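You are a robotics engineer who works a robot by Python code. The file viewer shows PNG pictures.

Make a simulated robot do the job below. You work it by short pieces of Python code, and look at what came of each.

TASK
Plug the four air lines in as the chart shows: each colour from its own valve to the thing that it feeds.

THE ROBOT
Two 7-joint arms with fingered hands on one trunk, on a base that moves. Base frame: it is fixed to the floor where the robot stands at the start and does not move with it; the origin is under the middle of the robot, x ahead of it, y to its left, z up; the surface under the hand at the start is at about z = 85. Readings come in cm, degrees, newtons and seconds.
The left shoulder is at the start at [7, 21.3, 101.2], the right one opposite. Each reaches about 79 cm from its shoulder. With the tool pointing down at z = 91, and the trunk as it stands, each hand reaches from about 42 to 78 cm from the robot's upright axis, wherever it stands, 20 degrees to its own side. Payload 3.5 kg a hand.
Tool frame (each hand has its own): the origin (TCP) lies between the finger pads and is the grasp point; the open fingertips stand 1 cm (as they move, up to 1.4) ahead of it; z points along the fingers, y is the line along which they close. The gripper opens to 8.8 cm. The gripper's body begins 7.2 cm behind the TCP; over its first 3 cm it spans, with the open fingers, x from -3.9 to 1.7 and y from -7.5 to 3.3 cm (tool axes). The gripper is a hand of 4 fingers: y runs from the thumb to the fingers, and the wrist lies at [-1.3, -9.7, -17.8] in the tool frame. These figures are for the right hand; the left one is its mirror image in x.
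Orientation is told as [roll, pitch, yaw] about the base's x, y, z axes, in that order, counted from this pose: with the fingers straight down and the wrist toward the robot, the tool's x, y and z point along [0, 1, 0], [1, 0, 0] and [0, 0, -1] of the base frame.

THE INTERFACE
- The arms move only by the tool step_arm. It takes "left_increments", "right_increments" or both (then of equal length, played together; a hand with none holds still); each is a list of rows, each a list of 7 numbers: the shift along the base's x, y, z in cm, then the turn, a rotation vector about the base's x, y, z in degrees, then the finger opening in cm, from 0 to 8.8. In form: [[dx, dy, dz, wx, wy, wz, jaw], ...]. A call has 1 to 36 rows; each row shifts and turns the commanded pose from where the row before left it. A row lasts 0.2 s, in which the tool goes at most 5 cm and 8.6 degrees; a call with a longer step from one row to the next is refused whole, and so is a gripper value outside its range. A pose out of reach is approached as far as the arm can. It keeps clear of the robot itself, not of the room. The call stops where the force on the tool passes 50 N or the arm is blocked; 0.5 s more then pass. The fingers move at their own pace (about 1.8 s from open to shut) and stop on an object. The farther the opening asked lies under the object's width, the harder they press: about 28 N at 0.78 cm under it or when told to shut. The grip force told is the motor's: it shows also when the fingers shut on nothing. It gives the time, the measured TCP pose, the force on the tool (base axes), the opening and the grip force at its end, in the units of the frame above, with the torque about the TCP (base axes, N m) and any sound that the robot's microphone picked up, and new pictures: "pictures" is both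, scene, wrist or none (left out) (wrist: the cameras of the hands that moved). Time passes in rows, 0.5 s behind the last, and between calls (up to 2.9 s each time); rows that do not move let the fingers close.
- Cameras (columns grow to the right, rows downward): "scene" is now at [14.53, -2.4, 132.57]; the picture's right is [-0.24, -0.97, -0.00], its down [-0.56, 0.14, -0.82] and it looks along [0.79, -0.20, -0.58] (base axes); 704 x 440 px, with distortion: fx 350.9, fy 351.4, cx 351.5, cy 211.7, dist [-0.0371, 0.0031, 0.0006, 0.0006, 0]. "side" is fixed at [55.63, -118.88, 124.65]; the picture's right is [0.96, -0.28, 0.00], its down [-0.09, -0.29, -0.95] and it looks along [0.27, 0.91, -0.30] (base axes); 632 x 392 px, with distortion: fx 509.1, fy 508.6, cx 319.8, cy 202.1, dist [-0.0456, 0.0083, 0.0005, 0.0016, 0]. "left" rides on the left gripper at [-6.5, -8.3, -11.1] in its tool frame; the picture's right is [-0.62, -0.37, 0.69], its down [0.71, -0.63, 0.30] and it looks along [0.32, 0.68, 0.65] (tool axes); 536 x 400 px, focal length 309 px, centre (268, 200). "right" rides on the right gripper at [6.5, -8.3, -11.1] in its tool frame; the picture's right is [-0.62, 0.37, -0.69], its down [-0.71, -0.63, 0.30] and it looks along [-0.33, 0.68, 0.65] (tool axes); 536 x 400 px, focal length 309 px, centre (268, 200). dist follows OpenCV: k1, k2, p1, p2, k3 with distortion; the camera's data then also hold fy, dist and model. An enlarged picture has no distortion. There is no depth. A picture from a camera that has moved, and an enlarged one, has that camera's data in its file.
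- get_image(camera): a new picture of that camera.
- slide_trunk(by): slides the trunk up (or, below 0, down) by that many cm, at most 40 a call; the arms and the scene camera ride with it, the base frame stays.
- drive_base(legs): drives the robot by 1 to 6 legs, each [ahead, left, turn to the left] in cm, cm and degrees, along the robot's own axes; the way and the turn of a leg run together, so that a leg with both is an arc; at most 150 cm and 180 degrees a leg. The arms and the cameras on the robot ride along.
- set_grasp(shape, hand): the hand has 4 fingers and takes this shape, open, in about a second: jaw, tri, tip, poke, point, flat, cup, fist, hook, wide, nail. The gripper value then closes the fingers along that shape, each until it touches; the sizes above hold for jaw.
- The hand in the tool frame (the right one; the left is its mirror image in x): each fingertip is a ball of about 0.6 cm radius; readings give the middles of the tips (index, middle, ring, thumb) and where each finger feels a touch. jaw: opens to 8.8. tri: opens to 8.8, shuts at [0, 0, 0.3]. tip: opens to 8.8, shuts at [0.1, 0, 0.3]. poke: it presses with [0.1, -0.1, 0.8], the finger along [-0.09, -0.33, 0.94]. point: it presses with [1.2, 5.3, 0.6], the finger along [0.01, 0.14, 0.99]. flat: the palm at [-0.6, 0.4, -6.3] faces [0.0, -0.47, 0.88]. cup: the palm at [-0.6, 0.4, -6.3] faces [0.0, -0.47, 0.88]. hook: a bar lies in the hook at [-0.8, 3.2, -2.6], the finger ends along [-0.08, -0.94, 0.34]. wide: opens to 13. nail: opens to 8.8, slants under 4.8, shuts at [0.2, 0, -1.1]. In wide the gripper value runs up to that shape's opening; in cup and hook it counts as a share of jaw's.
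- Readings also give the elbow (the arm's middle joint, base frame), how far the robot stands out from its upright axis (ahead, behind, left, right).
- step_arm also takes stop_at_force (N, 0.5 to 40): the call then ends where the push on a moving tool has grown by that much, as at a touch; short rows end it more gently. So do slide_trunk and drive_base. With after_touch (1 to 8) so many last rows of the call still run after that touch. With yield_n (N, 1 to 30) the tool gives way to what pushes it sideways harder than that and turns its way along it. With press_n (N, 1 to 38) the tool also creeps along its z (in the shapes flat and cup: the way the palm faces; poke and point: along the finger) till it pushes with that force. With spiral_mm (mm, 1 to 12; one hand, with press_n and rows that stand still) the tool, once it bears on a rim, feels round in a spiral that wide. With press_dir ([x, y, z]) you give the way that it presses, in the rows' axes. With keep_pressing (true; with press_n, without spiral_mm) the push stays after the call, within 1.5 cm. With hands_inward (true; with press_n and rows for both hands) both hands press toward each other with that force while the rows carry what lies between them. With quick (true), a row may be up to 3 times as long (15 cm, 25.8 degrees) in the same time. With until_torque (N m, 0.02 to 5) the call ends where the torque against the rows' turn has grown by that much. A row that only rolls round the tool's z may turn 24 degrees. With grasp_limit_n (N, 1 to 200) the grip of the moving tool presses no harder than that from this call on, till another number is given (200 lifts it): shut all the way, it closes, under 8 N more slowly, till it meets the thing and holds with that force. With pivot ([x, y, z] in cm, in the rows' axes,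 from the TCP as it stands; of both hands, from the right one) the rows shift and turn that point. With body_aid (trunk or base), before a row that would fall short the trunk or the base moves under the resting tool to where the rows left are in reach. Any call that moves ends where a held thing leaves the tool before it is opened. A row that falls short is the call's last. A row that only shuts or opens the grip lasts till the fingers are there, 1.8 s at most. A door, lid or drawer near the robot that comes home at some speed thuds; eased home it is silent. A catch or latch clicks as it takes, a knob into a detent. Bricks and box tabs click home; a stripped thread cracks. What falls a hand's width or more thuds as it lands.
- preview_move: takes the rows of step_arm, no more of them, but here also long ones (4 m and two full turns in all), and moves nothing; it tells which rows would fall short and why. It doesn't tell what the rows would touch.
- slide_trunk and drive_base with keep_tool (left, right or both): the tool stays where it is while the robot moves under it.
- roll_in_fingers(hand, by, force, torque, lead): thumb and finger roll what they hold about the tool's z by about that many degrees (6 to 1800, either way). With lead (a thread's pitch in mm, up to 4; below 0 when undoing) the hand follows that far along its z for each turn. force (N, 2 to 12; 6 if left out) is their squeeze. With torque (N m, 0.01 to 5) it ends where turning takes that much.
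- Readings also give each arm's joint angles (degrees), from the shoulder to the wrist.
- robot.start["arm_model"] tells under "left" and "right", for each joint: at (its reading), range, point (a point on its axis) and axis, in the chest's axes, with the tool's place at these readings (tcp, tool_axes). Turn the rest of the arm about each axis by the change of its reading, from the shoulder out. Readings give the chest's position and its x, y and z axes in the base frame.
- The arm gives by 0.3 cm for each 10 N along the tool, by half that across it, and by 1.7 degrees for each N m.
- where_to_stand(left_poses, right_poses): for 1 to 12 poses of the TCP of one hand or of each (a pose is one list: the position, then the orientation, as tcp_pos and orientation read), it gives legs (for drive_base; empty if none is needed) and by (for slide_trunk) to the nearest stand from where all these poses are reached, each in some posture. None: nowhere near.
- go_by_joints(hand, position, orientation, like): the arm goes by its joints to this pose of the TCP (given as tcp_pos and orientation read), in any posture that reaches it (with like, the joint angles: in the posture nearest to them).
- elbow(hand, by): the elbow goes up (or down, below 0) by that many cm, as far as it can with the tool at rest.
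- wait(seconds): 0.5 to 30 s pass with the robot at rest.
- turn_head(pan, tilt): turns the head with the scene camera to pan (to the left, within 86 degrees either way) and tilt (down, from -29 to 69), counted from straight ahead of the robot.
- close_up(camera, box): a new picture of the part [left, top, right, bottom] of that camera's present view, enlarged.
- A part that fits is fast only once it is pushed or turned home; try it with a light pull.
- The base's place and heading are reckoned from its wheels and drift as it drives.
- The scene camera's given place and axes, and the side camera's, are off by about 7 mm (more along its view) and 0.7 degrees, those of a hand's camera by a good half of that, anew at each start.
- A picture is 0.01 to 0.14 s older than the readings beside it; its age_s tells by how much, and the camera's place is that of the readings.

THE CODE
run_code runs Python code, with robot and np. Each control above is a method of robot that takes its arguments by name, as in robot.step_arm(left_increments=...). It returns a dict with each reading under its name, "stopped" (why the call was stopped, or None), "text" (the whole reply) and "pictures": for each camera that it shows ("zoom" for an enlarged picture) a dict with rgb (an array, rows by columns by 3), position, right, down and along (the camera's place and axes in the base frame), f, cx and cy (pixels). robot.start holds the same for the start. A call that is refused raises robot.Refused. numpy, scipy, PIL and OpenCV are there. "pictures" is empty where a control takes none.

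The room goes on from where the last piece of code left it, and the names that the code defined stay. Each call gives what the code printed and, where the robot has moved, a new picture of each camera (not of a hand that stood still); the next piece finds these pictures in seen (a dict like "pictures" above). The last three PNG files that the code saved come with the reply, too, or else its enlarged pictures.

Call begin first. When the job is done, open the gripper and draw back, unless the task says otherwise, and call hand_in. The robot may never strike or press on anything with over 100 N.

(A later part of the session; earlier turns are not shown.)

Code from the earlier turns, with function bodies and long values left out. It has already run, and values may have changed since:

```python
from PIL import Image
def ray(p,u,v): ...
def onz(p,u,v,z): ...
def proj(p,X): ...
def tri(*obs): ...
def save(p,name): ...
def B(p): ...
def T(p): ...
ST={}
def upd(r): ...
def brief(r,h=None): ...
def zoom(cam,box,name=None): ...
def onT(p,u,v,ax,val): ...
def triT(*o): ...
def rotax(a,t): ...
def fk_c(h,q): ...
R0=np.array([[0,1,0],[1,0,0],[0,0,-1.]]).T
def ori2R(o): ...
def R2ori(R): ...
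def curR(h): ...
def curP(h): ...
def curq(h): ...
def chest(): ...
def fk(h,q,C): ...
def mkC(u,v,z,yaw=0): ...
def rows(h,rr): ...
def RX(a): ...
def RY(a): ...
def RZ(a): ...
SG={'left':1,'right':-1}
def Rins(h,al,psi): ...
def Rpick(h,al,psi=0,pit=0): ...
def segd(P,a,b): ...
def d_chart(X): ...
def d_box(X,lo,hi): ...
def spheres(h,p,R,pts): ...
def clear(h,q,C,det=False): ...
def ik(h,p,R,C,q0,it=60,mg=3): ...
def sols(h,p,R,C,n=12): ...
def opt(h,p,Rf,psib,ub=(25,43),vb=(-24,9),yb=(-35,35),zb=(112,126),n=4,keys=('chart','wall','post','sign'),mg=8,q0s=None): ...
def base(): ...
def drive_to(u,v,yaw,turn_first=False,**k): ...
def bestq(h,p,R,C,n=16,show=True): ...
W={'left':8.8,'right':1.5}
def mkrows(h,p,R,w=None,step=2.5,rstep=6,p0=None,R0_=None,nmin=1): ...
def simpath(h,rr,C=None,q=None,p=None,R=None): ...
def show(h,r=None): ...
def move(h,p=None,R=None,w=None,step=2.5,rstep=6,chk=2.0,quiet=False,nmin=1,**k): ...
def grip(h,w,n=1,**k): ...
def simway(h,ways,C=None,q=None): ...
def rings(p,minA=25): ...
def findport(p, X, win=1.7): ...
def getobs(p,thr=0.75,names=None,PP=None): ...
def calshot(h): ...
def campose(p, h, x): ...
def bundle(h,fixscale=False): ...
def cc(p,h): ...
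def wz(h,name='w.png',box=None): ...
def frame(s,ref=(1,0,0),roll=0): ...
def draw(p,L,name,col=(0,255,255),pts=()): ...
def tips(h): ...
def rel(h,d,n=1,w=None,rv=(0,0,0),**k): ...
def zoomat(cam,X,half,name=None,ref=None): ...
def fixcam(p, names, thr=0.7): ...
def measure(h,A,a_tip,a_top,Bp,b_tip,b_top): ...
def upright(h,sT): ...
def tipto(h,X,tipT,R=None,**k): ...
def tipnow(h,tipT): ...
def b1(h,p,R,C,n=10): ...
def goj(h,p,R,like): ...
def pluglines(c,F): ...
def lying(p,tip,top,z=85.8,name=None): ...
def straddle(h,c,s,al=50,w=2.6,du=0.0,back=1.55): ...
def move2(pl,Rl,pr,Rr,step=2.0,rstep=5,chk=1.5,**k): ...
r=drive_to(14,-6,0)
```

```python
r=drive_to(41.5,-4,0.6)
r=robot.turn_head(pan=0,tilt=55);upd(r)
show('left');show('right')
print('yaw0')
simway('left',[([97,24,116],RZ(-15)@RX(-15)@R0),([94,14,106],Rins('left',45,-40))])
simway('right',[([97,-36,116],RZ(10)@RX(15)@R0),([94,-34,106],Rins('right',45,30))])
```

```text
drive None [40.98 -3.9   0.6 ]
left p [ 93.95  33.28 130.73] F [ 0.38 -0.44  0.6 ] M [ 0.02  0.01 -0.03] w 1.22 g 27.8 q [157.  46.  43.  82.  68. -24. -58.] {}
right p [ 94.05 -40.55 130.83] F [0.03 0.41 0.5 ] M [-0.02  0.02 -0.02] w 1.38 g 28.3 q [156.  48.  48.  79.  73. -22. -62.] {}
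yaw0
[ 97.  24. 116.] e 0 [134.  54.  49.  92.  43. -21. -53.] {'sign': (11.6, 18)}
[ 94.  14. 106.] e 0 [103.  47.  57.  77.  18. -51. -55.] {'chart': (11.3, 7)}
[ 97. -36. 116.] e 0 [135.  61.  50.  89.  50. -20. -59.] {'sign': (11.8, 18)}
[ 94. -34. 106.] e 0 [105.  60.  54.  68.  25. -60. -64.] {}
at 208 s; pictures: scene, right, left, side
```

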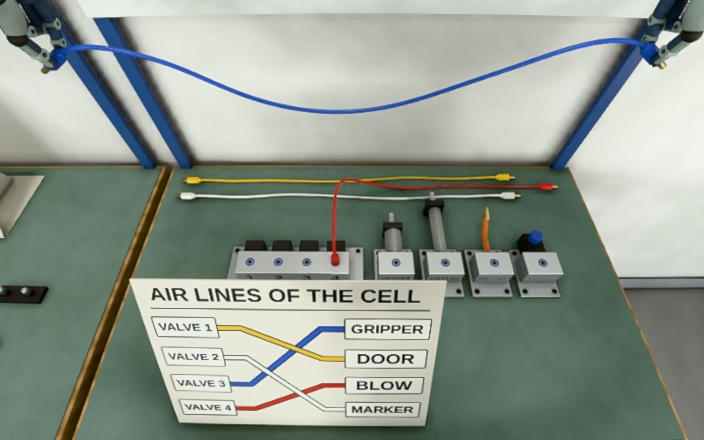

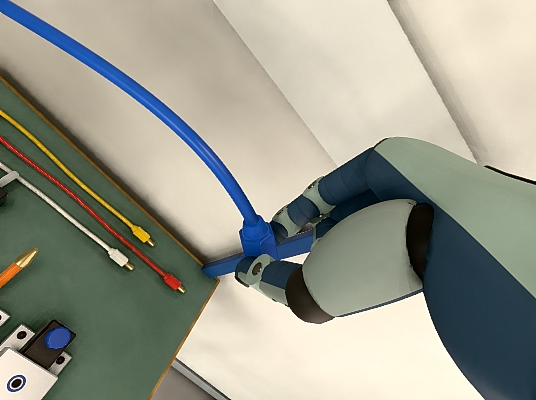

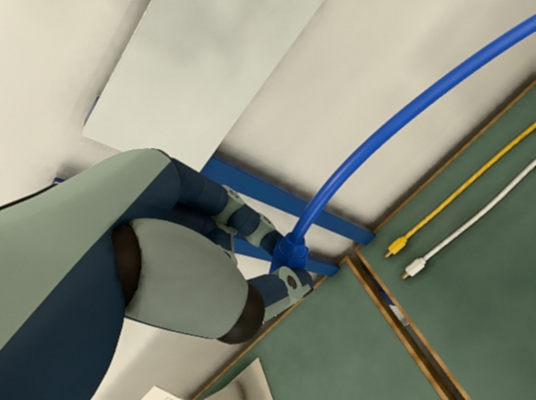

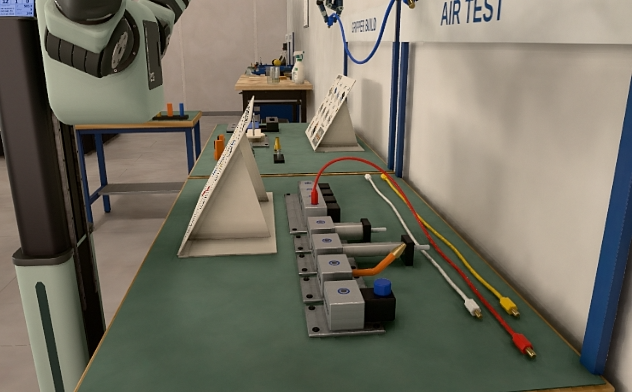

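```python
move2([99,26,117],RZ(-12)@RX(-10)@R0,[99,-36,117],RZ(8)@RX(10)@R0)
r=robot.drive_base(legs=[[0,0,-14]],keep_tool='both',stop_at_force=10);upd(r);print(r['stopped'],base());show('left');show('right')
r=robot.turn_head(pan=14,tilt=58);upd(r)
```

```text
left p [ 98.79  25.86 117.06] F [ 0.25 -0.87 -0.5 ] M [-0.02  0.03  0.02] w 1.22 g 28.1 q [136.  50.  46.  89.  45. -20. -54.] {'sign': 10.2}
right p [ 99.12 -36.31 116.96] F [ 0.35 -0.85  0.7 ] M [-0.02 -0.03  0.  ] w 1.25 g 27.7 q [136.  55.  49.  86.  50. -18. -57.] {'sign': 10.0}
  > left_touch: [[-0.1, 0.79, 0.23], -, -, [0.01, -0.69, 0.23]]
  > right_touch: [[0.14, 0.59, 0.15], -, -, [0.54, -0.75, 0.21]]
  > left joints allow a turn about the tool's z of: [90.0, -100.0]
  > right joints allow a turn about the tool's z of: [100.0, -90.0]
None (np.float64(41.32124319428829), np.float64(-3.873352666422572), np.float64(-13.499999999999998))
left p [ 98.86  25.98 117.  ] F [ 0.16  0.23 -0.1 ] M [ 0.01 -0.01  0.01] w 1.21 g 28.0 q [157.  74.  39.  97.  64. -12. -62.] {'sign': 10.2}
right p [ 99.25 -36.11 116.88] F [ 0.42 -0.64 -0.6 ] M [-0.03 -0.04  0.  ] w 1.14 g 28.3 q [123.  32.  56.  71.  42. -25. -55.] {'sign': 9.9}
at 214 s; pictures: scene, right, left, side
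```

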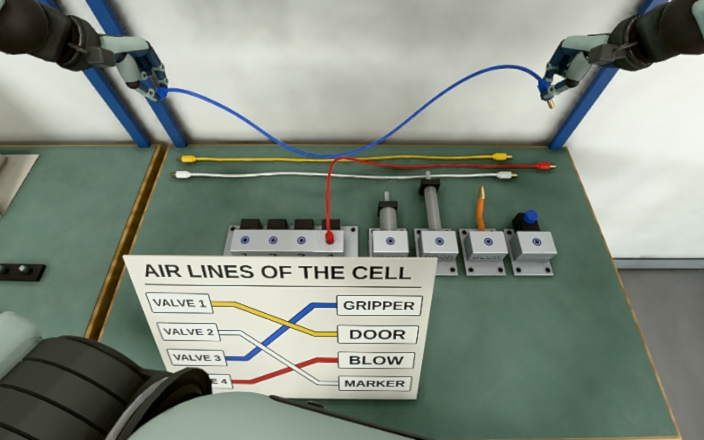

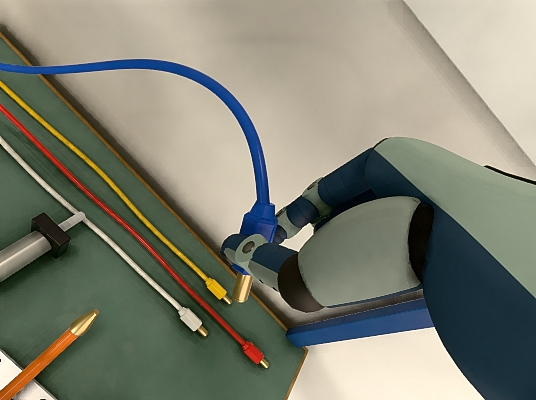

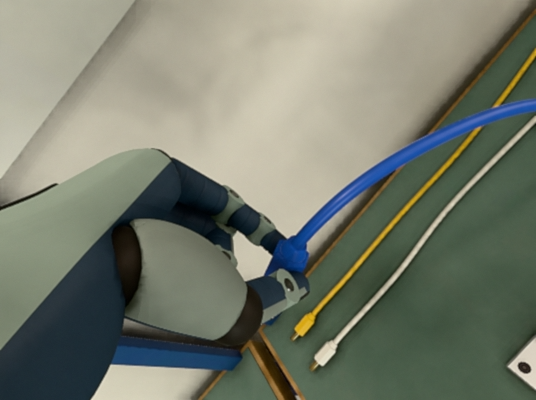

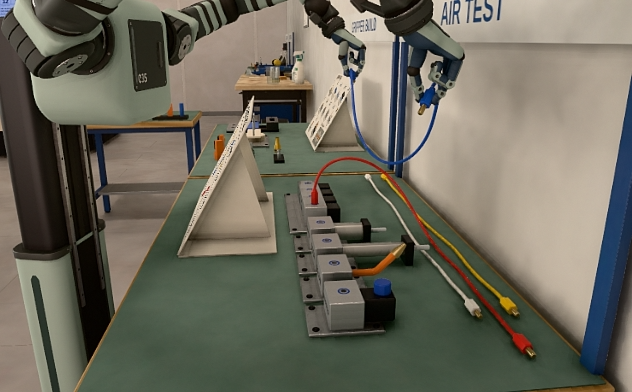

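```python
zL=wz('left','wl.png');zR=wz('right','wr.png')
a=zoomat('side',curP('right'),5);b=zoomat('scene',curP('right'),5);c=zoomat('side',curP('left'),5);d=zoomat('scene',curP('left'),5)
def tile(ps,name,nc=2):
    H=max(p['rgb'].shape[0] for p in ps);Wd=max(p['rgb'].shape[1] for p in ps);nr=(len(ps)+nc-1)//nc
    im=np.zeros((H*nr,Wd*nc,3),np.uint8)
    for i,p in enumerate(ps):
        h_,w_=p['rgb'].shape[:2];im[(i//nc)*H:(i//nc)*H+h_,(i%nc)*Wd:(i%nc)*Wd+w_]=p['rgb']
    Image.fromarray(im).save(name)
tile([a,b,c,d],'t.png');print(ST['right_fingertips'],ST.get('right_touch'),ST['left_fingertips'],ST.get('left_touch'))
```

```text
[[0.16, 0.76, 0.23], [-0.69, -0.12, -5.02], [-2.13, -0.46, -5.49], [1.34, -0.81, 0.1]] [[0.41, 0.69, 0.06], None, None, [1.12, -0.62, 0.12]] [[-0.04, 1.12, 0.2], [0.7, -0.19, -4.88], [2.08, -0.41, -5.43], [0.16, -1.02, 0.02]] [[-0.11, 0.83, 0.25], None, None, [0.14, -0.67, 0.27]]
at 219 s; pictures: wl.png, wr.png, t.png
```

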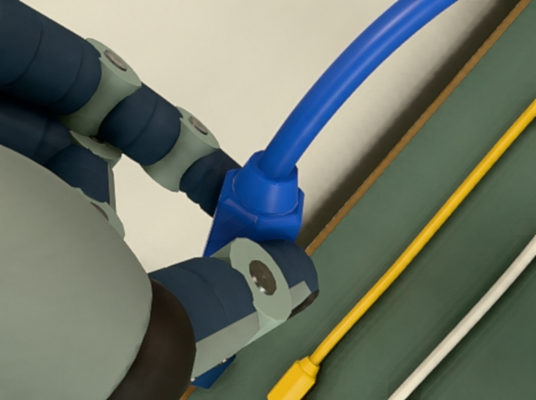

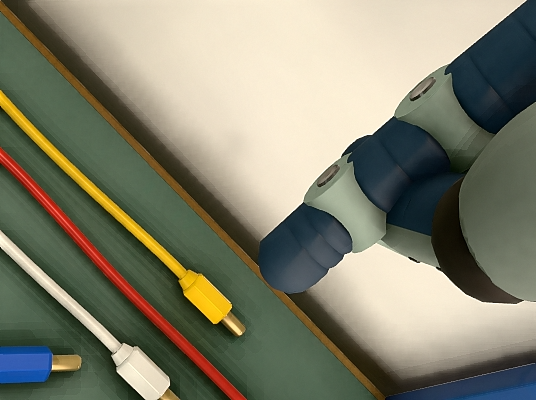

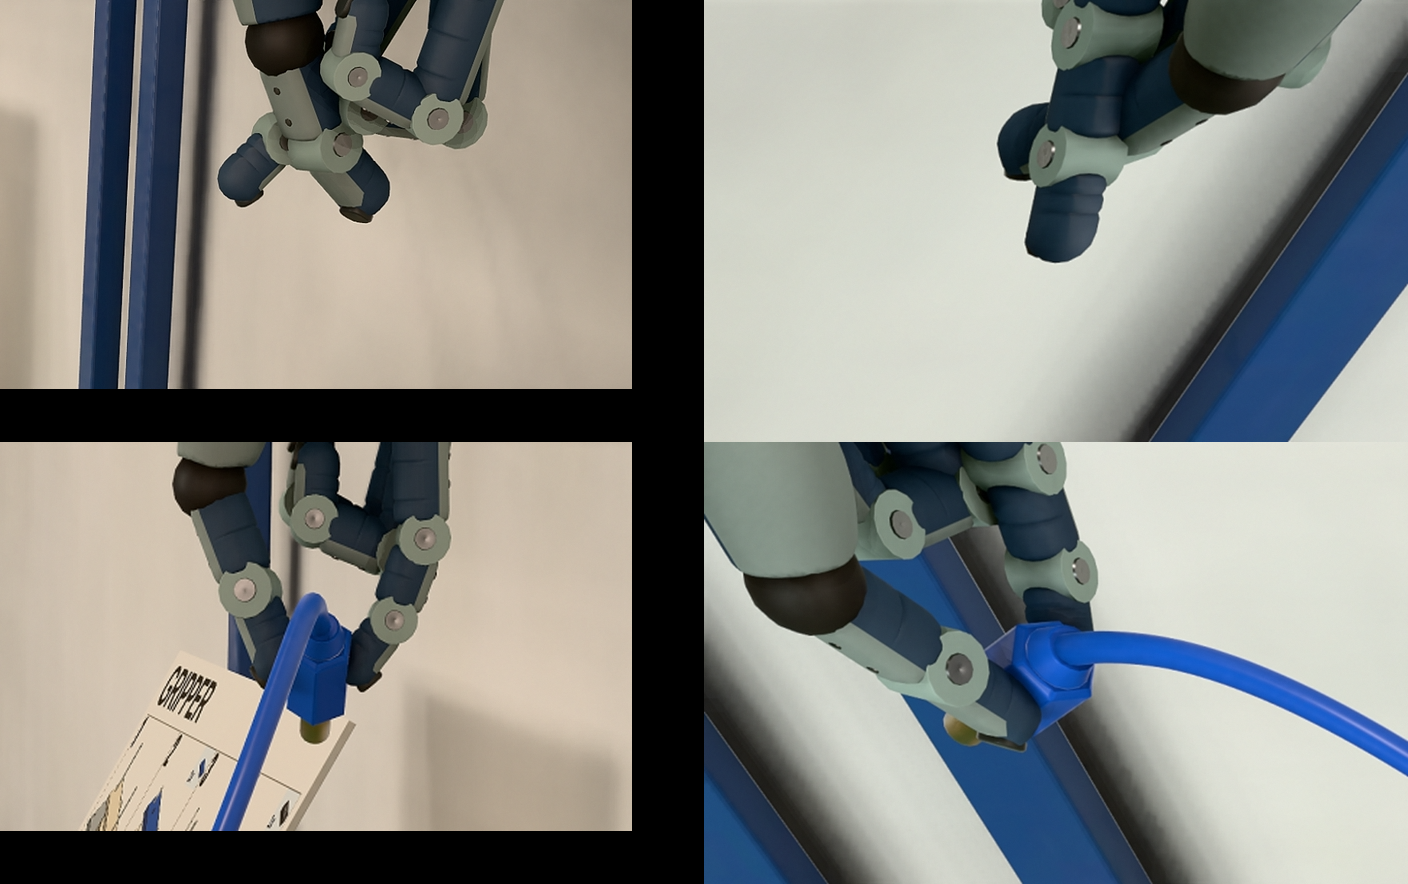

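```python
r=grip('left',0,1,grasp_limit_n=13);show('left',r)
r=grip('right',3.0,2,grasp_limit_n=13);show('right',r)
zL=wz('left','wl.png');print(ST['left_fingertips'],ST['right_fingertips'])
```

```text
left p [ 98.71  25.97 117.04] F [-0.26 -0.25 -0.7 ] M [0.03 0.02 0.  ] w 1.47 g 13.0 q [157.  74.  39.  97.  64. -12. -62.] {'sign': 10.2}
  > left_mean force: [0.0, 0.04, -0.18]
  > left_touch: [[-0.34, 0.69, 0.23], -, -, [-0.16, -0.79, 0.19]]
  > right_mean force: [-0.06, 0.08, 0.0]
  > left joints allow a turn about the tool's z of: [120.0, -120.0]
right p [ 99.22 -36.15 116.86] F [-0.84  0.16 -0.2 ] M [-0.01 -0.    0.06] w 2.77 g 0.2 q [123.  32.  56.  71.  42. -25. -55.] {'sign': 9.9}
  > left_mean force: [-0.22, -0.26, -0.1]
  > left_touch: [[-0.05, 0.69, 0.15], -, -, [-0.09, -0.75, 0.21]]
  > right_mean force: [-0.07, 0.08, 0.11]
  > right joints allow a turn about the tool's z of: [70.0, -60.0]
[[-0.08, 1.1, 0.22], [0.7, -0.19, -4.88], [2.08, -0.41, -5.43], [-0.14, -1.14, 0.18]] [[-0.06, 2.12, 0.42], [-0.77, -0.3, -4.02], [-2.04, -0.6, -4.78], [0.05, -2.13, 0.21]]
at 225 s; pictures: scene, right, side, wl.png
```

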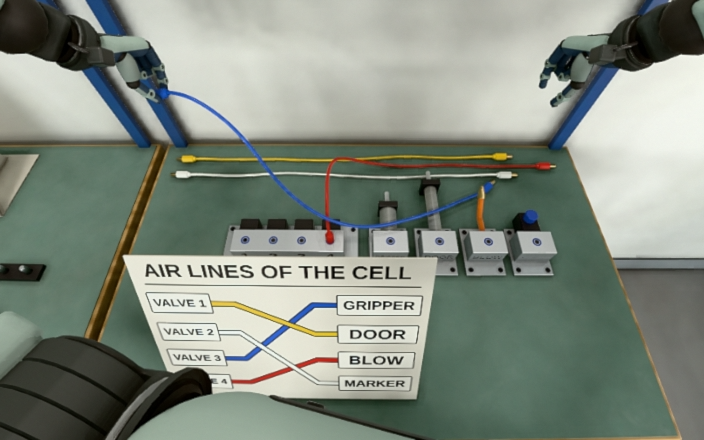

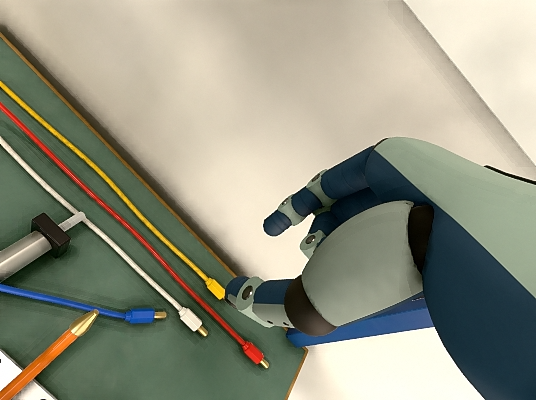

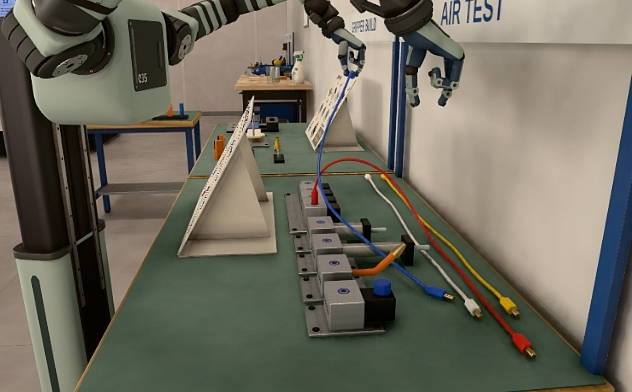

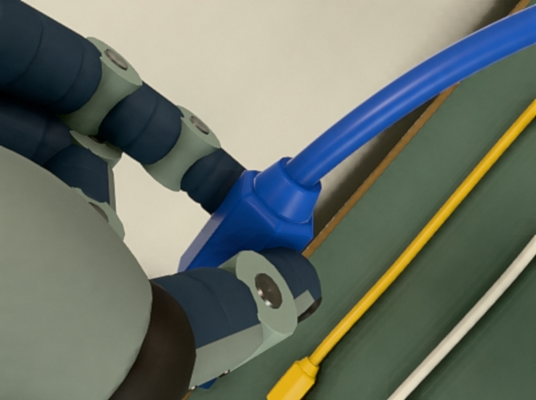

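```python
c=zoomat('side',curP('left'),5);d=zoomat('scene',curP('left'),5)
tile([c,d],'t.png')
e=zoom('scene',[280,140,580,290],'c.png');f=zoom('side',[290,150,500,320],'s.png')
```

```text
at 225 s; pictures: t.png, c.png, s.png
```

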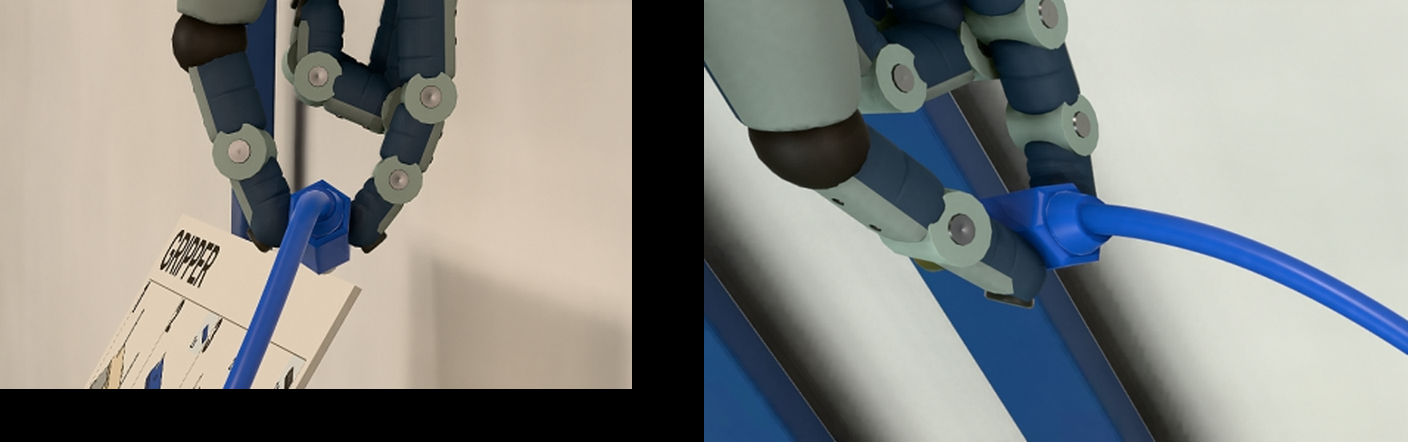

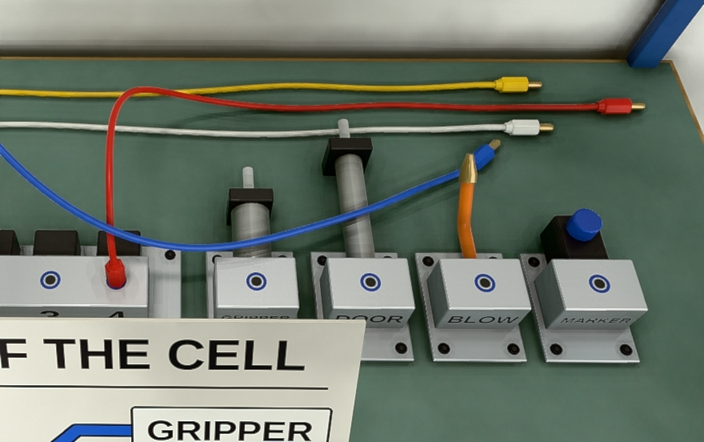

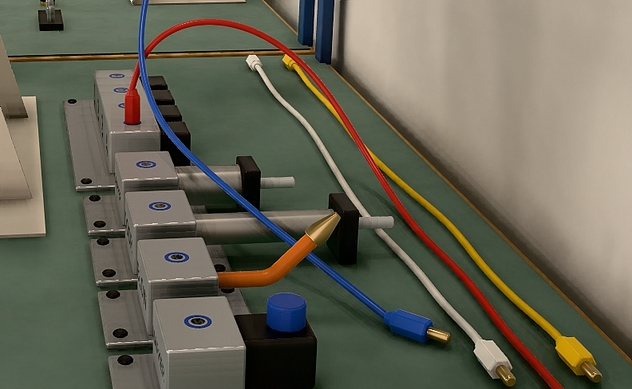

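```python
move('right',[84,-44,118],RZ(-10)@R0,quiet=True)
simway('left',[([102,29,100],RZ(0)@RX(15)@R0),([103,31,89],Rpick('left',55,5)),([103,31,86],Rpick('left',50,5))])
move('left',[102,29,100],RZ(0)@RX(15)@R0,step=1.5)
move('left',[103,31,90],Rpick('left',55,5),step=1.2,stop_at_force=5)
zL=wz('left','wl.png');c=zoomat('side',[98,25,90],9,'s.png')
```

```text
[102.  29. 100.] e 0 [128.  60.  31.  99.  45.  23. -50.] {'wall': (10.0, 20), 'sign': (9.9, 18)}
[103.  31.  89.] e 0 [100.  39.  31.  82.  48.  34. -36.] {'chart': (8.4, 3), 'table': (5.5, 20), 'wall': (8.8, 18), 'blocks': (2.5, 15)}
[103.  31.  86.] e 0 [ 92.  33.  31.  74.  50.  35. -34.] {'chart': (6.0, 3), 'table': (2.3, 20), 'wall': (8.7, 18), 'blocks': (-0.2, 15)}
left p [101.74  29.15 100.37] F [ 0.48  0.18 -0.5 ] M [ 0.03 -0.01  0.03] w 1.35 g 13.0 q [130.  61.  29. 101.  45.  22. -50.] {'wall': 10.5}
  > left_touch: [[-0.09, 0.72, 0.27], -, -, [-0.1, -0.68, 0.23]]
  > left joints allow a turn about the tool's z of: [140.0, -110.0]
left p [102.93  30.97  89.5 ] F [-0.01 -0.51 -1.  ] M [ 0.02  0.   -0.04] w 1.37 g 13.4 q [101.  39.  30.  83.  49.  35. -35.] {'chart': 8.9, 'table': 6.2, 'wall': 8.9, 'blocks': 3.0}
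  > left_touch: [[-0.25, 0.85, 0.38], -, -, [-0.23, -0.79, 0.22]]
  > left joints allow a turn about the tool's z of: [110.0, -60.0]
at 236 s; pictures: scene, right, left, side, wl.png, s.png
```

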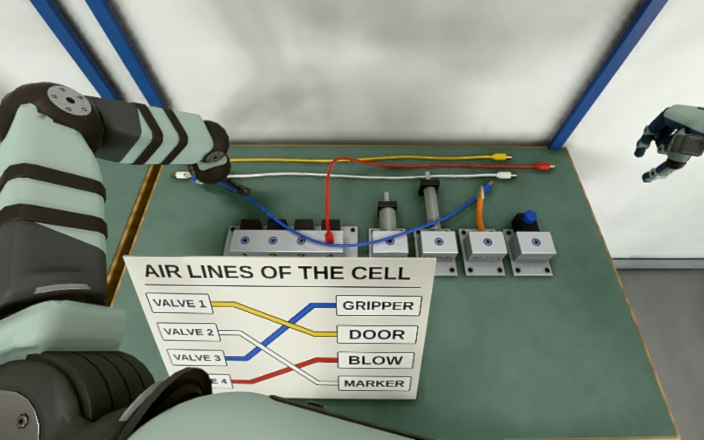

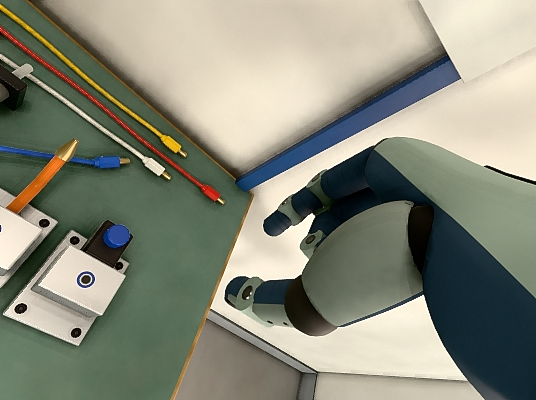

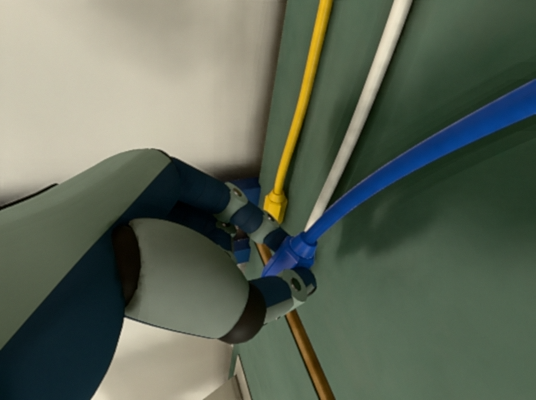

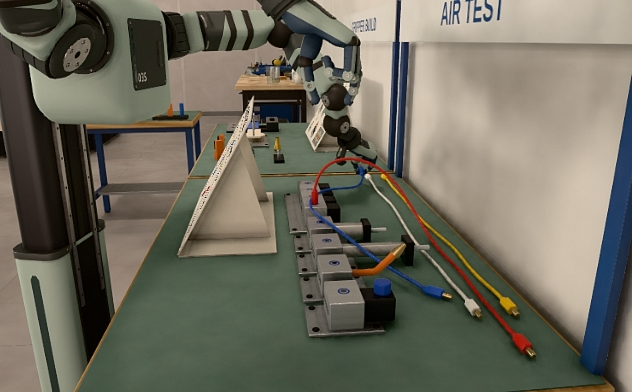

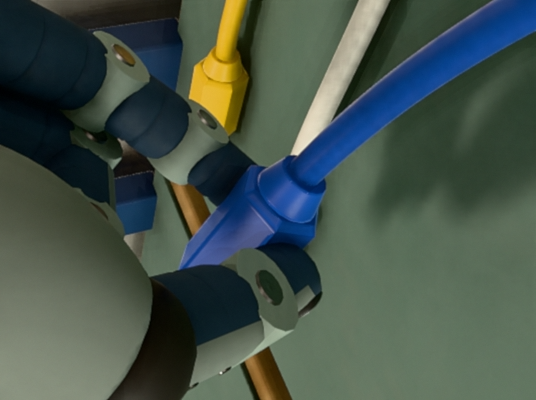

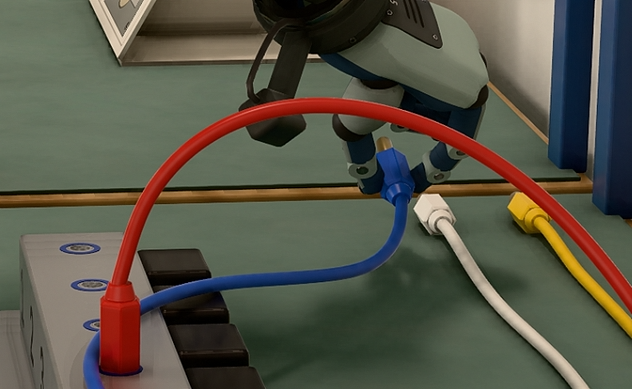

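```python
move('left',[103,32.5,88],Rpick('left',50,3),step=0.6,rstep=2,stop_at_force=5)
move('left',[103,32.5,85.7],None,step=0.15,stop_at_force=4)
zL=wz('left','wl.png');c=zoomat('side',[100,28,88],6,'s.png')
```

```text
left p [103.18  32.62  88.11] F [ 0.39  0.07 -0.3 ] M [-0.02  0.02  0.01] w 1.47 g 13.2 q [ 98.  38.  28.  80.  46.  37. -38.] {'chart': 7.9, 'table': 4.6, 'wall': 8.8, 'blocks': 0.7, 'post': 11.0}
  > left_touch: [[-0.08, 0.71, 0.3], -, -, [-0.32, -0.86, 0.23]]
  > left joints allow a turn about the tool's z of: [110.0, -60.0]
left p [102.94  32.52  85.98] F [0.33 1.58 2.  ] M [-0.02  0.01 -0.01] w 1.53 g 12.8 q [ 94.  36.  28.  77.  45.  37. -37.] {'chart': 6.7, 'table': 2.5, 'wall': 8.9, 'blocks': -0.8, 'post': 11.2}
  STOPPED stopped in row 17 (left hand): the force on the tool changed by as much as was asked; the commanded pose now lies on the row's line, as far along as the tool got
  > left_touch: [[-0.12, 0.72, 0.2], -, -, [0.0, -0.8, 0.03]]
  > left joints allow a turn about the tool's z of: [100.0, -50.0]
  > stopped in row 17 (left hand): the force on the tool changed by as much as was asked; the commanded pose now lies on the row's line, as far along as the tool got
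at 245 s; pictures: scene, left, side, wl.png, s.png
```

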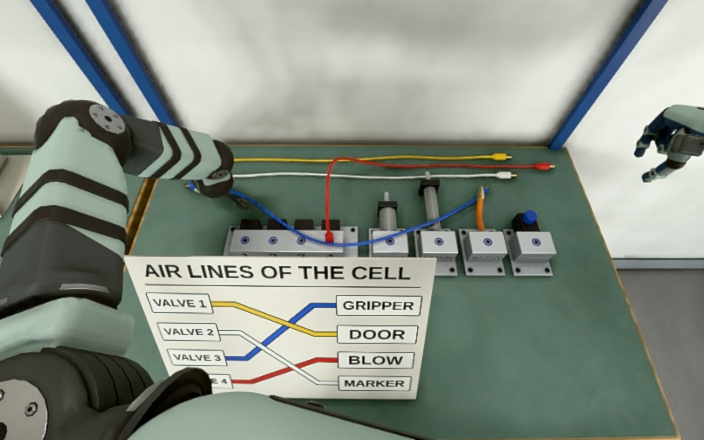

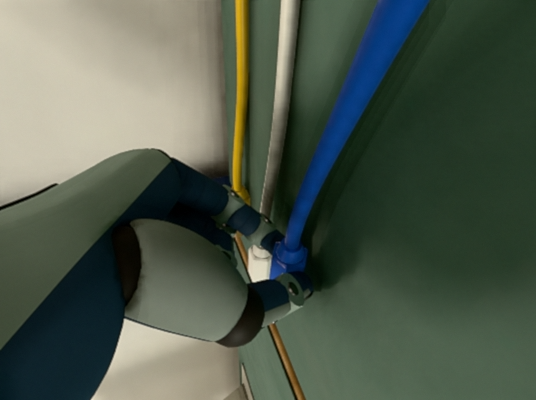

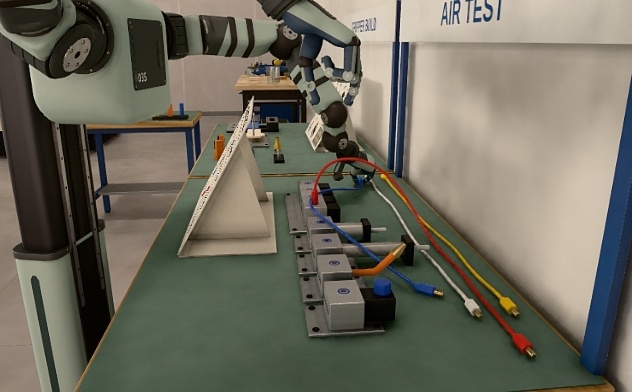

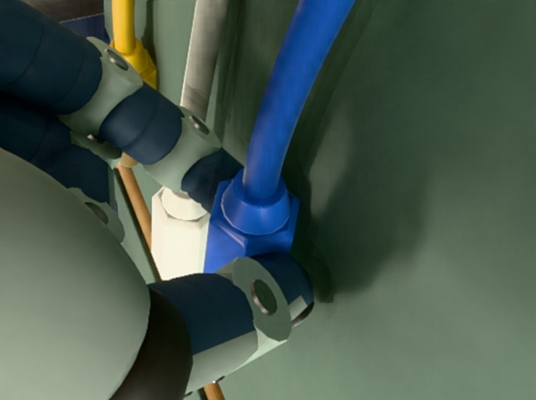

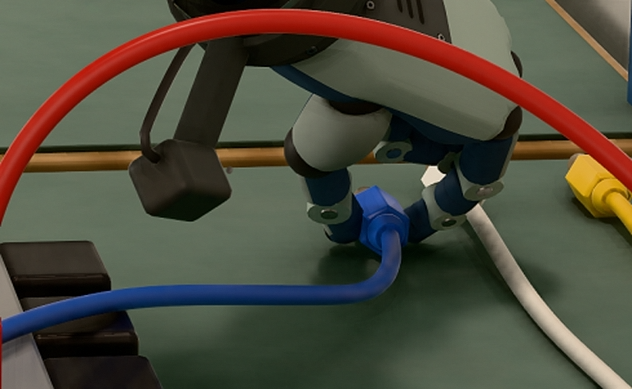

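```python
r=grip('left',0,2,grasp_limit_n=17);show('left',r)
simway('left',[([104,29,98],Rpick('left',50)),([106,22,114],RX(30)@R0),([106,18,124],RX(25)@R0)])
move('left',[104,29,98],Rpick('left',50),step=1.5)
move('left',[106,22,113],RX(30)@R0,step=1.5)
zL=wz('left','wl.png')
```

```text
left p [103.12  32.33  86.03] F [ 0.04 -0.81  2.3 ] M [-0.02 -0.03  0.  ] w 1.39 g 17.0 q [ 94.  36.  28.  77.  45.  37. -37.] {'chart': 6.7, 'table': 2.5, 'wall': 8.9, 'blocks': -0.7, 'post': 11.2}
  > left_mean force: [0.53, 0.88, 2.51]
  > left_touch: [[-0.16, 0.72, 0.29], -, -, [0.03, -0.73, 0.19]]
  > right_mean force: [-0.18, -0.13, -0.34]
  > left joints allow a turn about the tool's z of: [100.0, -50.0]
[104.  29.  98.] e 0 [113.  38.  30.  91.  58.  33. -38.] {'chart': (7.9, 3), 'table': (4.7, 20), 'wall': (8.0, 20), 'blocks': (0.9, 15), 'post': (11.7, 20)}
[106.  22. 114.] e 0 [132.  35.  40.  89.  70.  13. -42.] {'wall': (6.0, 20), 'sign': (4.5, 18)}
[106.  18. 124.] e 0 [139.  28.  45.  78.  76.  -1. -47.] {'wall': (6.0, 20), 'sign': (3.0, 18)}
left p [104.01  29.3   97.97] F [ 0.49  0.09 -0.4 ] M [0.02 0.01 0.01] w 1.32 g 16.8 q [114.  38.  29.  92.  58.  34. -38.] {'wall': 8.2, 'blocks': 10.0}
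  > left_touch: [[-0.19, 0.69, 0.31], -, -, [-0.23, -0.83, 0.28]]
  > left joints allow a turn about the tool's z of: [120.0, -80.0]
left p [105.84  21.92 113.03] F [ 0.51 -0.62  0.1 ] M [ 0.05  0.01 -0.06] w 1.29 g 17.2 q [132.  34.  39.  90.  69.  13. -40.] {'wall': 6.4, 'sign': 5.3}
  > left_touch: [[-0.35, 0.75, 0.29], -, -, [-0.29, -0.8, 0.23]]
  > left joints allow a turn about the tool's z of: [110.0, -80.0]
at 252 s; pictures: scene, left, side, wl.png
```

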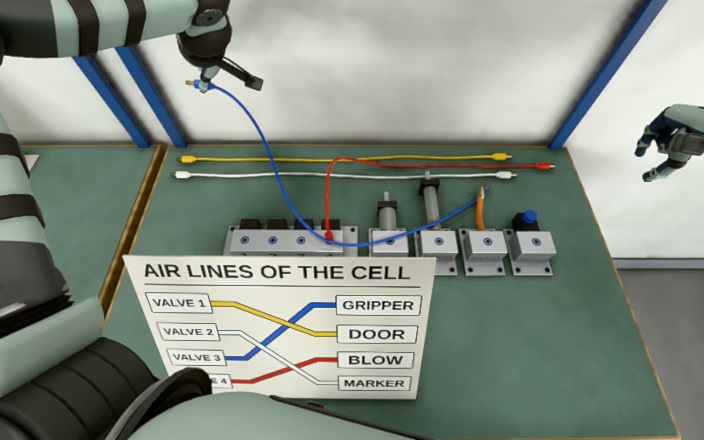

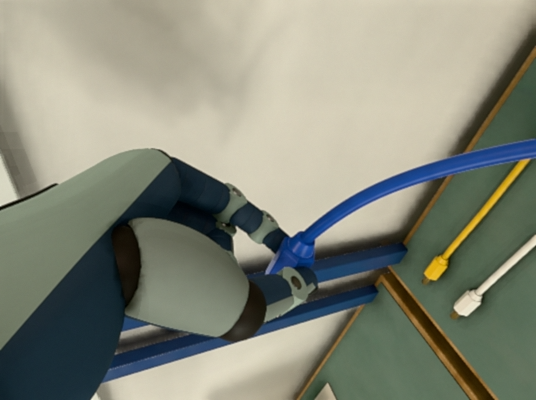

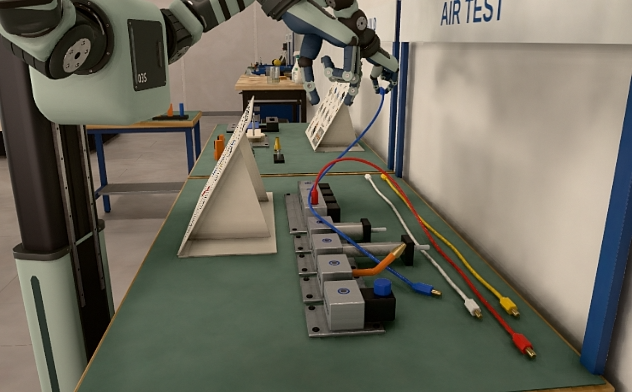

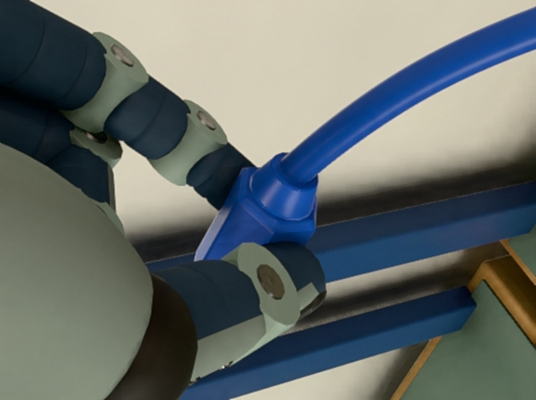

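```python
move('left',[104,29,98],Rpick('left',50),step=1.5)
move('left',[103,32,90],Rpick('left',45,3),step=1.2,rstep=2,stop_at_force=5,quiet=True)
move('left',[103,32,87.5],Rpick('left',43,3),step=0.6,rstep=2,stop_at_force=5,quiet=True)
move('left',[103,32,85.6],None,step=0.15,stop_at_force=4)
zL=wz('left','wl.png');c=zoomat('side',[98,28,88],7,'s.png')
```

```text
left p [104.08  28.77  98.08] F [0.38 0.17 0.9 ] M [0. 0. 0.] w 1.18 g 16.8 q [114.  38.  29.  92.  58.  33. -37.] {'wall': 8.1, 'blocks': 10.3}
  > left_touch: [[-0.05, 0.66, 0.34], -, -, [-0.15, -0.81, 0.24]]
  > left joints allow a turn about the tool's z of: [120.0, -80.0]
left p [103.    32.02  86.29] F [1.04 0.99 2.3 ] M [-0.02 -0.01 -0.01] w 1.24 g 16.9 q [ 91.  30.  28.  73.  52.  37. -33.] {'chart': 5.8, 'table': 2.1, 'wall': 8.9, 'blocks': -0.8, 'post': 11.8}
  STOPPED stopped in row 12 (left hand): the force on the tool changed by as much as was asked; the commanded pose now lies on the row's line, as far along as the tool got
  > left_touch: [[0.09, 0.72, 0.35], -, -, [0.11, -0.74, 0.27]]
  > left joints allow a turn about the tool's z of: [100.0, -40.0]
  > stopped in row 12 (left hand): the force on the tool changed by as much as was asked; the commanded pose now lies on the row's line, as far along as the tool got
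at 266 s; pictures: scene, left, side, wl.png, s.png
```

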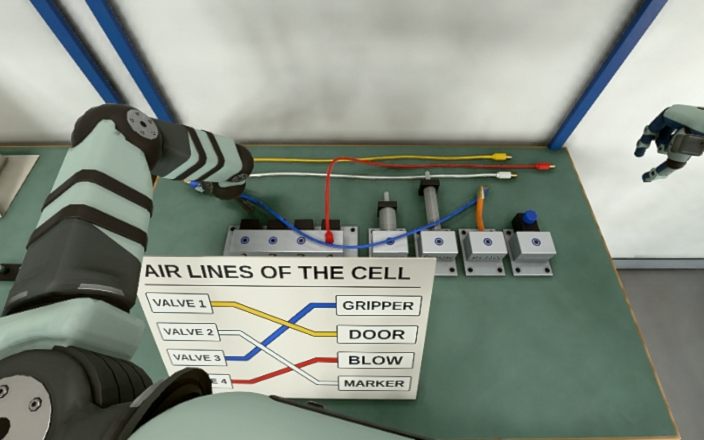

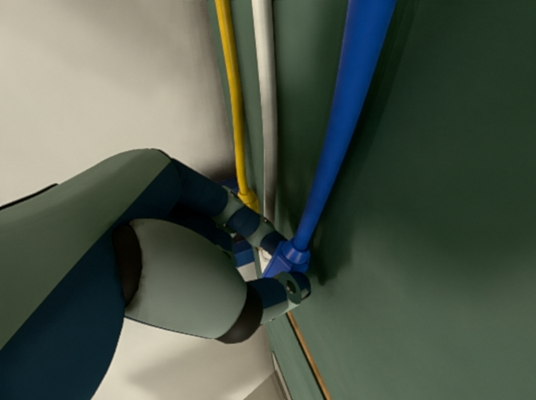

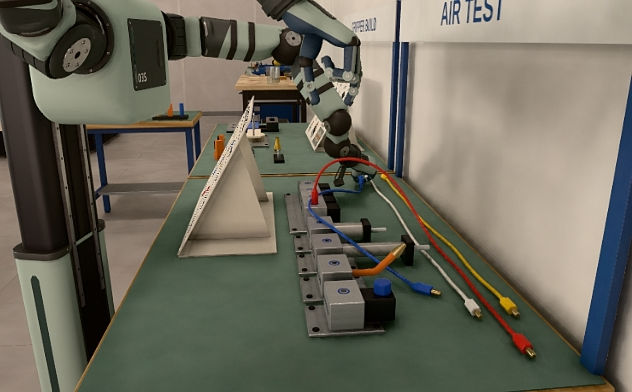

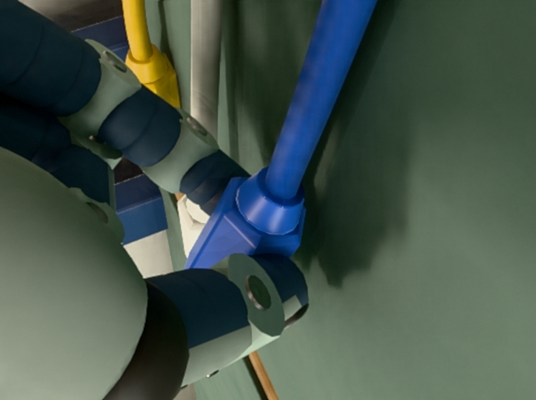

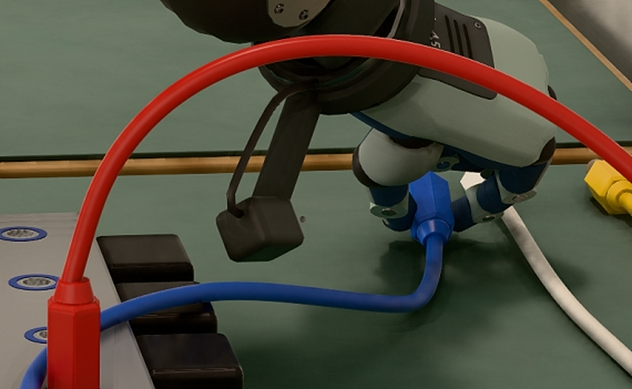

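```python
r=grip('left',2.7,3);show('left',r)
move('left',[102.5,32,90],Rpick('left',50,3),step=0.8,rstep=2,stop_at_force=5)
zL=wz('left','wl.png',[250,120,450,320]);c=zoomat('side',[98,28,88],7,'s.png')
```

```text
left p [102.97  32.11  86.19] F [0.06 0.21 0.1 ] M [-0.01 -0.02  0.01] w 3.0 g 0.0 q [ 91.  30.  28.  73.  52.  37. -33.] {'chart': 5.7, 'table': 2.0, 'wall': 8.9, 'blocks': -0.8, 'post': 11.8}
  > left_mean force: [0.1, -0.04, 0.39]
  > right_mean force: [0.06, 0.06, 0.1]
  > left joints allow a turn about the tool's z of: [100.0, -40.0]
left p [102.51  31.85  90.11] F [0.81 0.04 0.4 ] M [-0.01  0.02  0.01] w 3.0 g 0.1 q [102.  37.  26.  85.  51.  36. -34.] {'chart': 9.2, 'table': 6.5, 'wall': 9.5, 'blocks': 2.2}
  > left joints allow a turn about the tool's z of: [110.0, -60.0]
at 270 s; pictures: scene, left, side, wl.png, s.png
```

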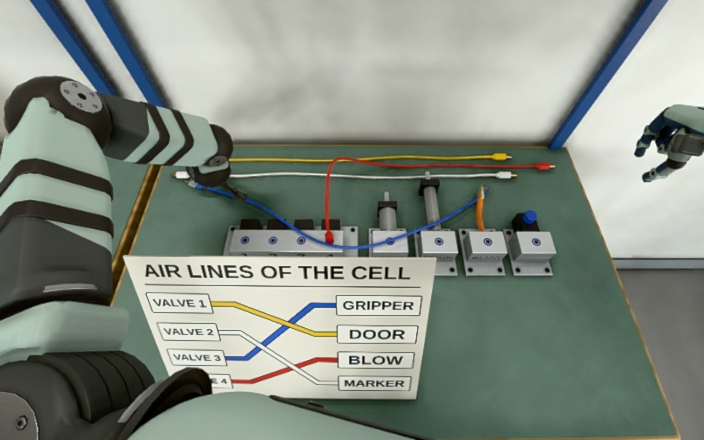

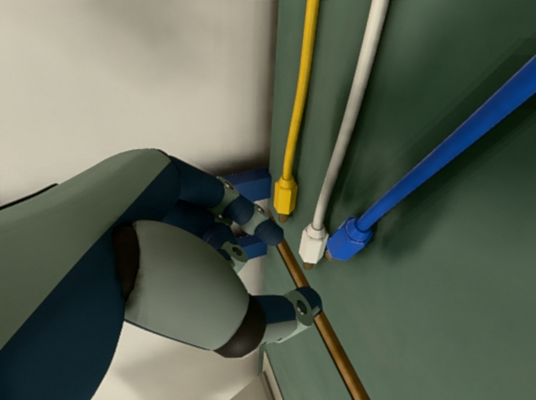

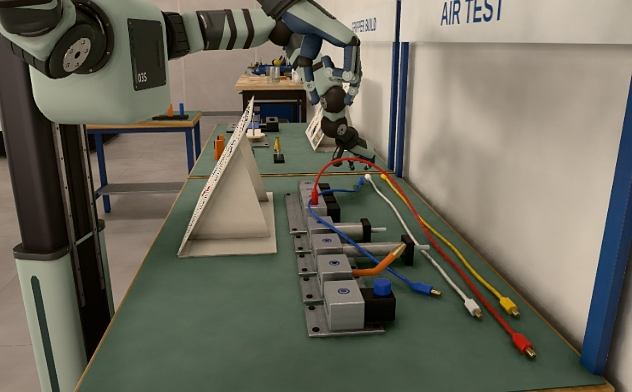

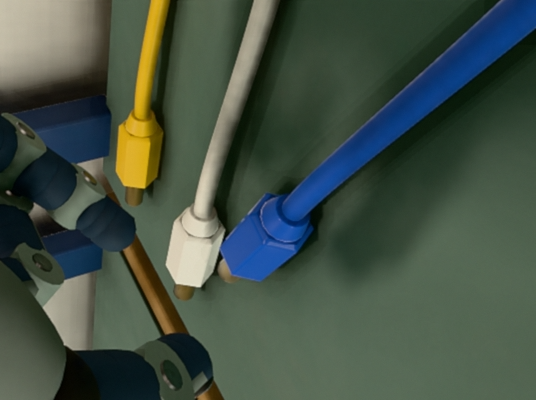

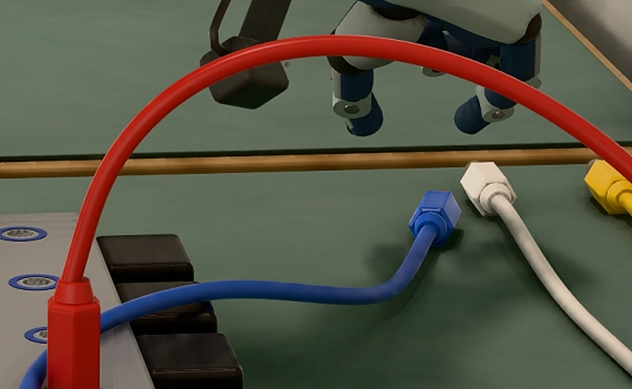

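```python
cL,sL=lying(zL,(230,269),(294,209),name='ol.png')
cW,sW=lying(zL,(184,290),(204,213));cY,sY=lying(zL,(134,197),(142,116))
print(onT(c,148,258,0,91.5),onT(c,188,240,2,88.7),onT(c,243,385,2,88.7))
```

```text
tip [104.31  35.67  85.8 ] top [102.81  31.06  85.8 ] len 4.85 dir 72.1 hexfront [103.84  34.22  85.8 ]
tip [106.34  39.84  85.8 ] top [106.24  35.1   85.8 ] len 4.74 dir 88.9 hexfront [106.31  38.37  85.8 ]
tip [111.22  39.66  85.8 ] top [111.29  35.04  85.8 ] len 4.61 dir 91.0 hexfront [111.24  38.25  85.8 ]
[91.5  24.21 86.97] [92.37 20.2  88.7 ] [91.88  4.02 88.7 ]
at 270 s; pictures: ol.png
```

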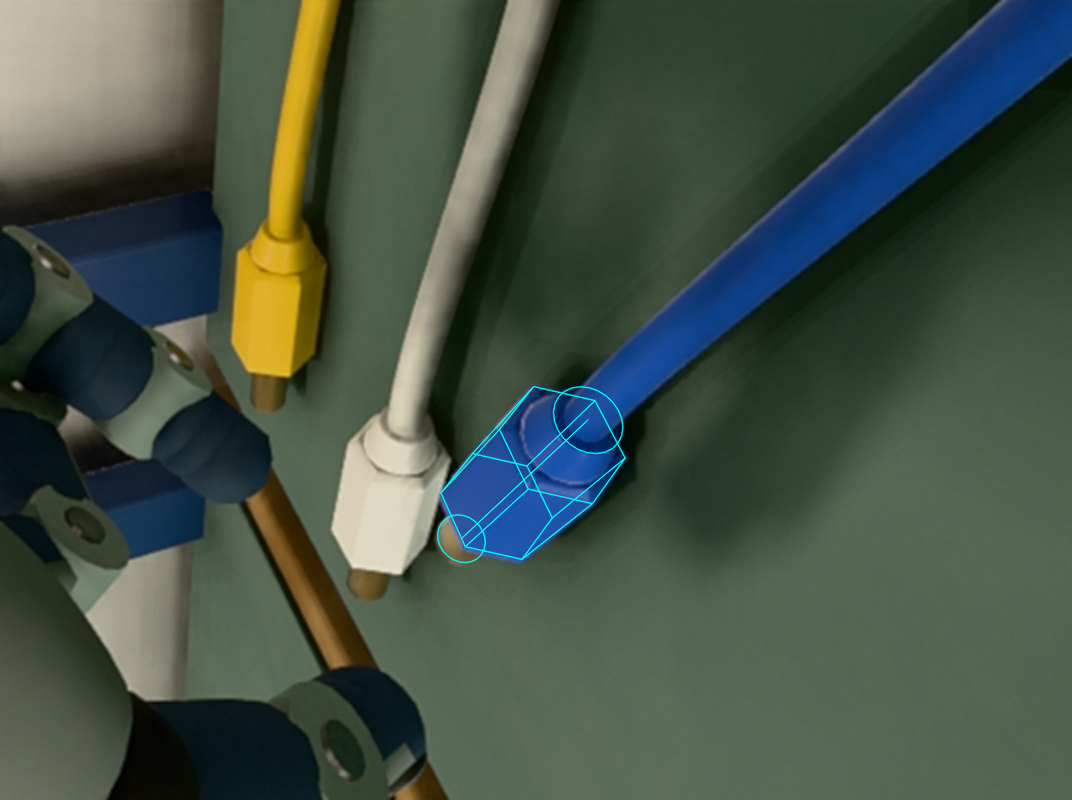

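```python
def straddle(h,c,s,al=50,w=2.6,du=0.0,back=1.45,dpsi=0,pit=0):
    psi=np.degrees(np.arctan2(s[1],s[0]))-90*SG[h]+dpsi;R=Rpick(h,al,psi,pit);g=c-back*s+np.array([du,0,0])
    move(h,[g[0],g[1],88.2],R,w=w,step=1.2,rstep=3,chk=1.0,stop_at_force=5,quiet=True)
    move(h,[g[0],g[1],86.7],R,step=0.5,rstep=3,chk=1.0,stop_at_force=4,quiet=True)
    move(h,[g[0],g[1],85.5],R,step=0.13,chk=1.0,stop_at_force=3)
    print('goal',g,'tips',tips(h))
straddle('left',cL,sL,al=48,w=2.4,dpsi=4,du=-0.1)
zL=wz('left','wl.png');c=zoomat('side',[98,28,88],7,'s.png')
```

```text
left p [103.34  32.85  86.05] F [-0.64  0.19  2.1 ] M [ 0.02 -0.03 -0.03] w 2.42 g 0.1 q [ 98.  38.  14.  85.  21.  42. -55.] {'chart': 6.7, 'table': 2.2, 'wall': 9.3, 'blocks': -0.7, 'post': 11.9}
  STOPPED stopped in row 10 (left hand): the force on the tool changed by as much as was asked; the commanded pose now lies on the row's line, as far along as the tool got
  > left_touch: [[-0.28, 1.87, 0.99], -, -, [-0.2, -2.04, 0.99]]
  > left joints allow a turn about the tool's z of: [110.0, -110.0]
  > stopped in row 10 (left hand): the force on the tool changed by as much as was asked; the commanded pose now lies on the row's line, as far along as the tool got
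goal [103.29  32.84  85.8 ] tips [array([105.15,  32.64,  85.81]), array([101.65,  33.42,  85.93])]
at 275 s; pictures: scene, left, side, wl.png, s.png
```

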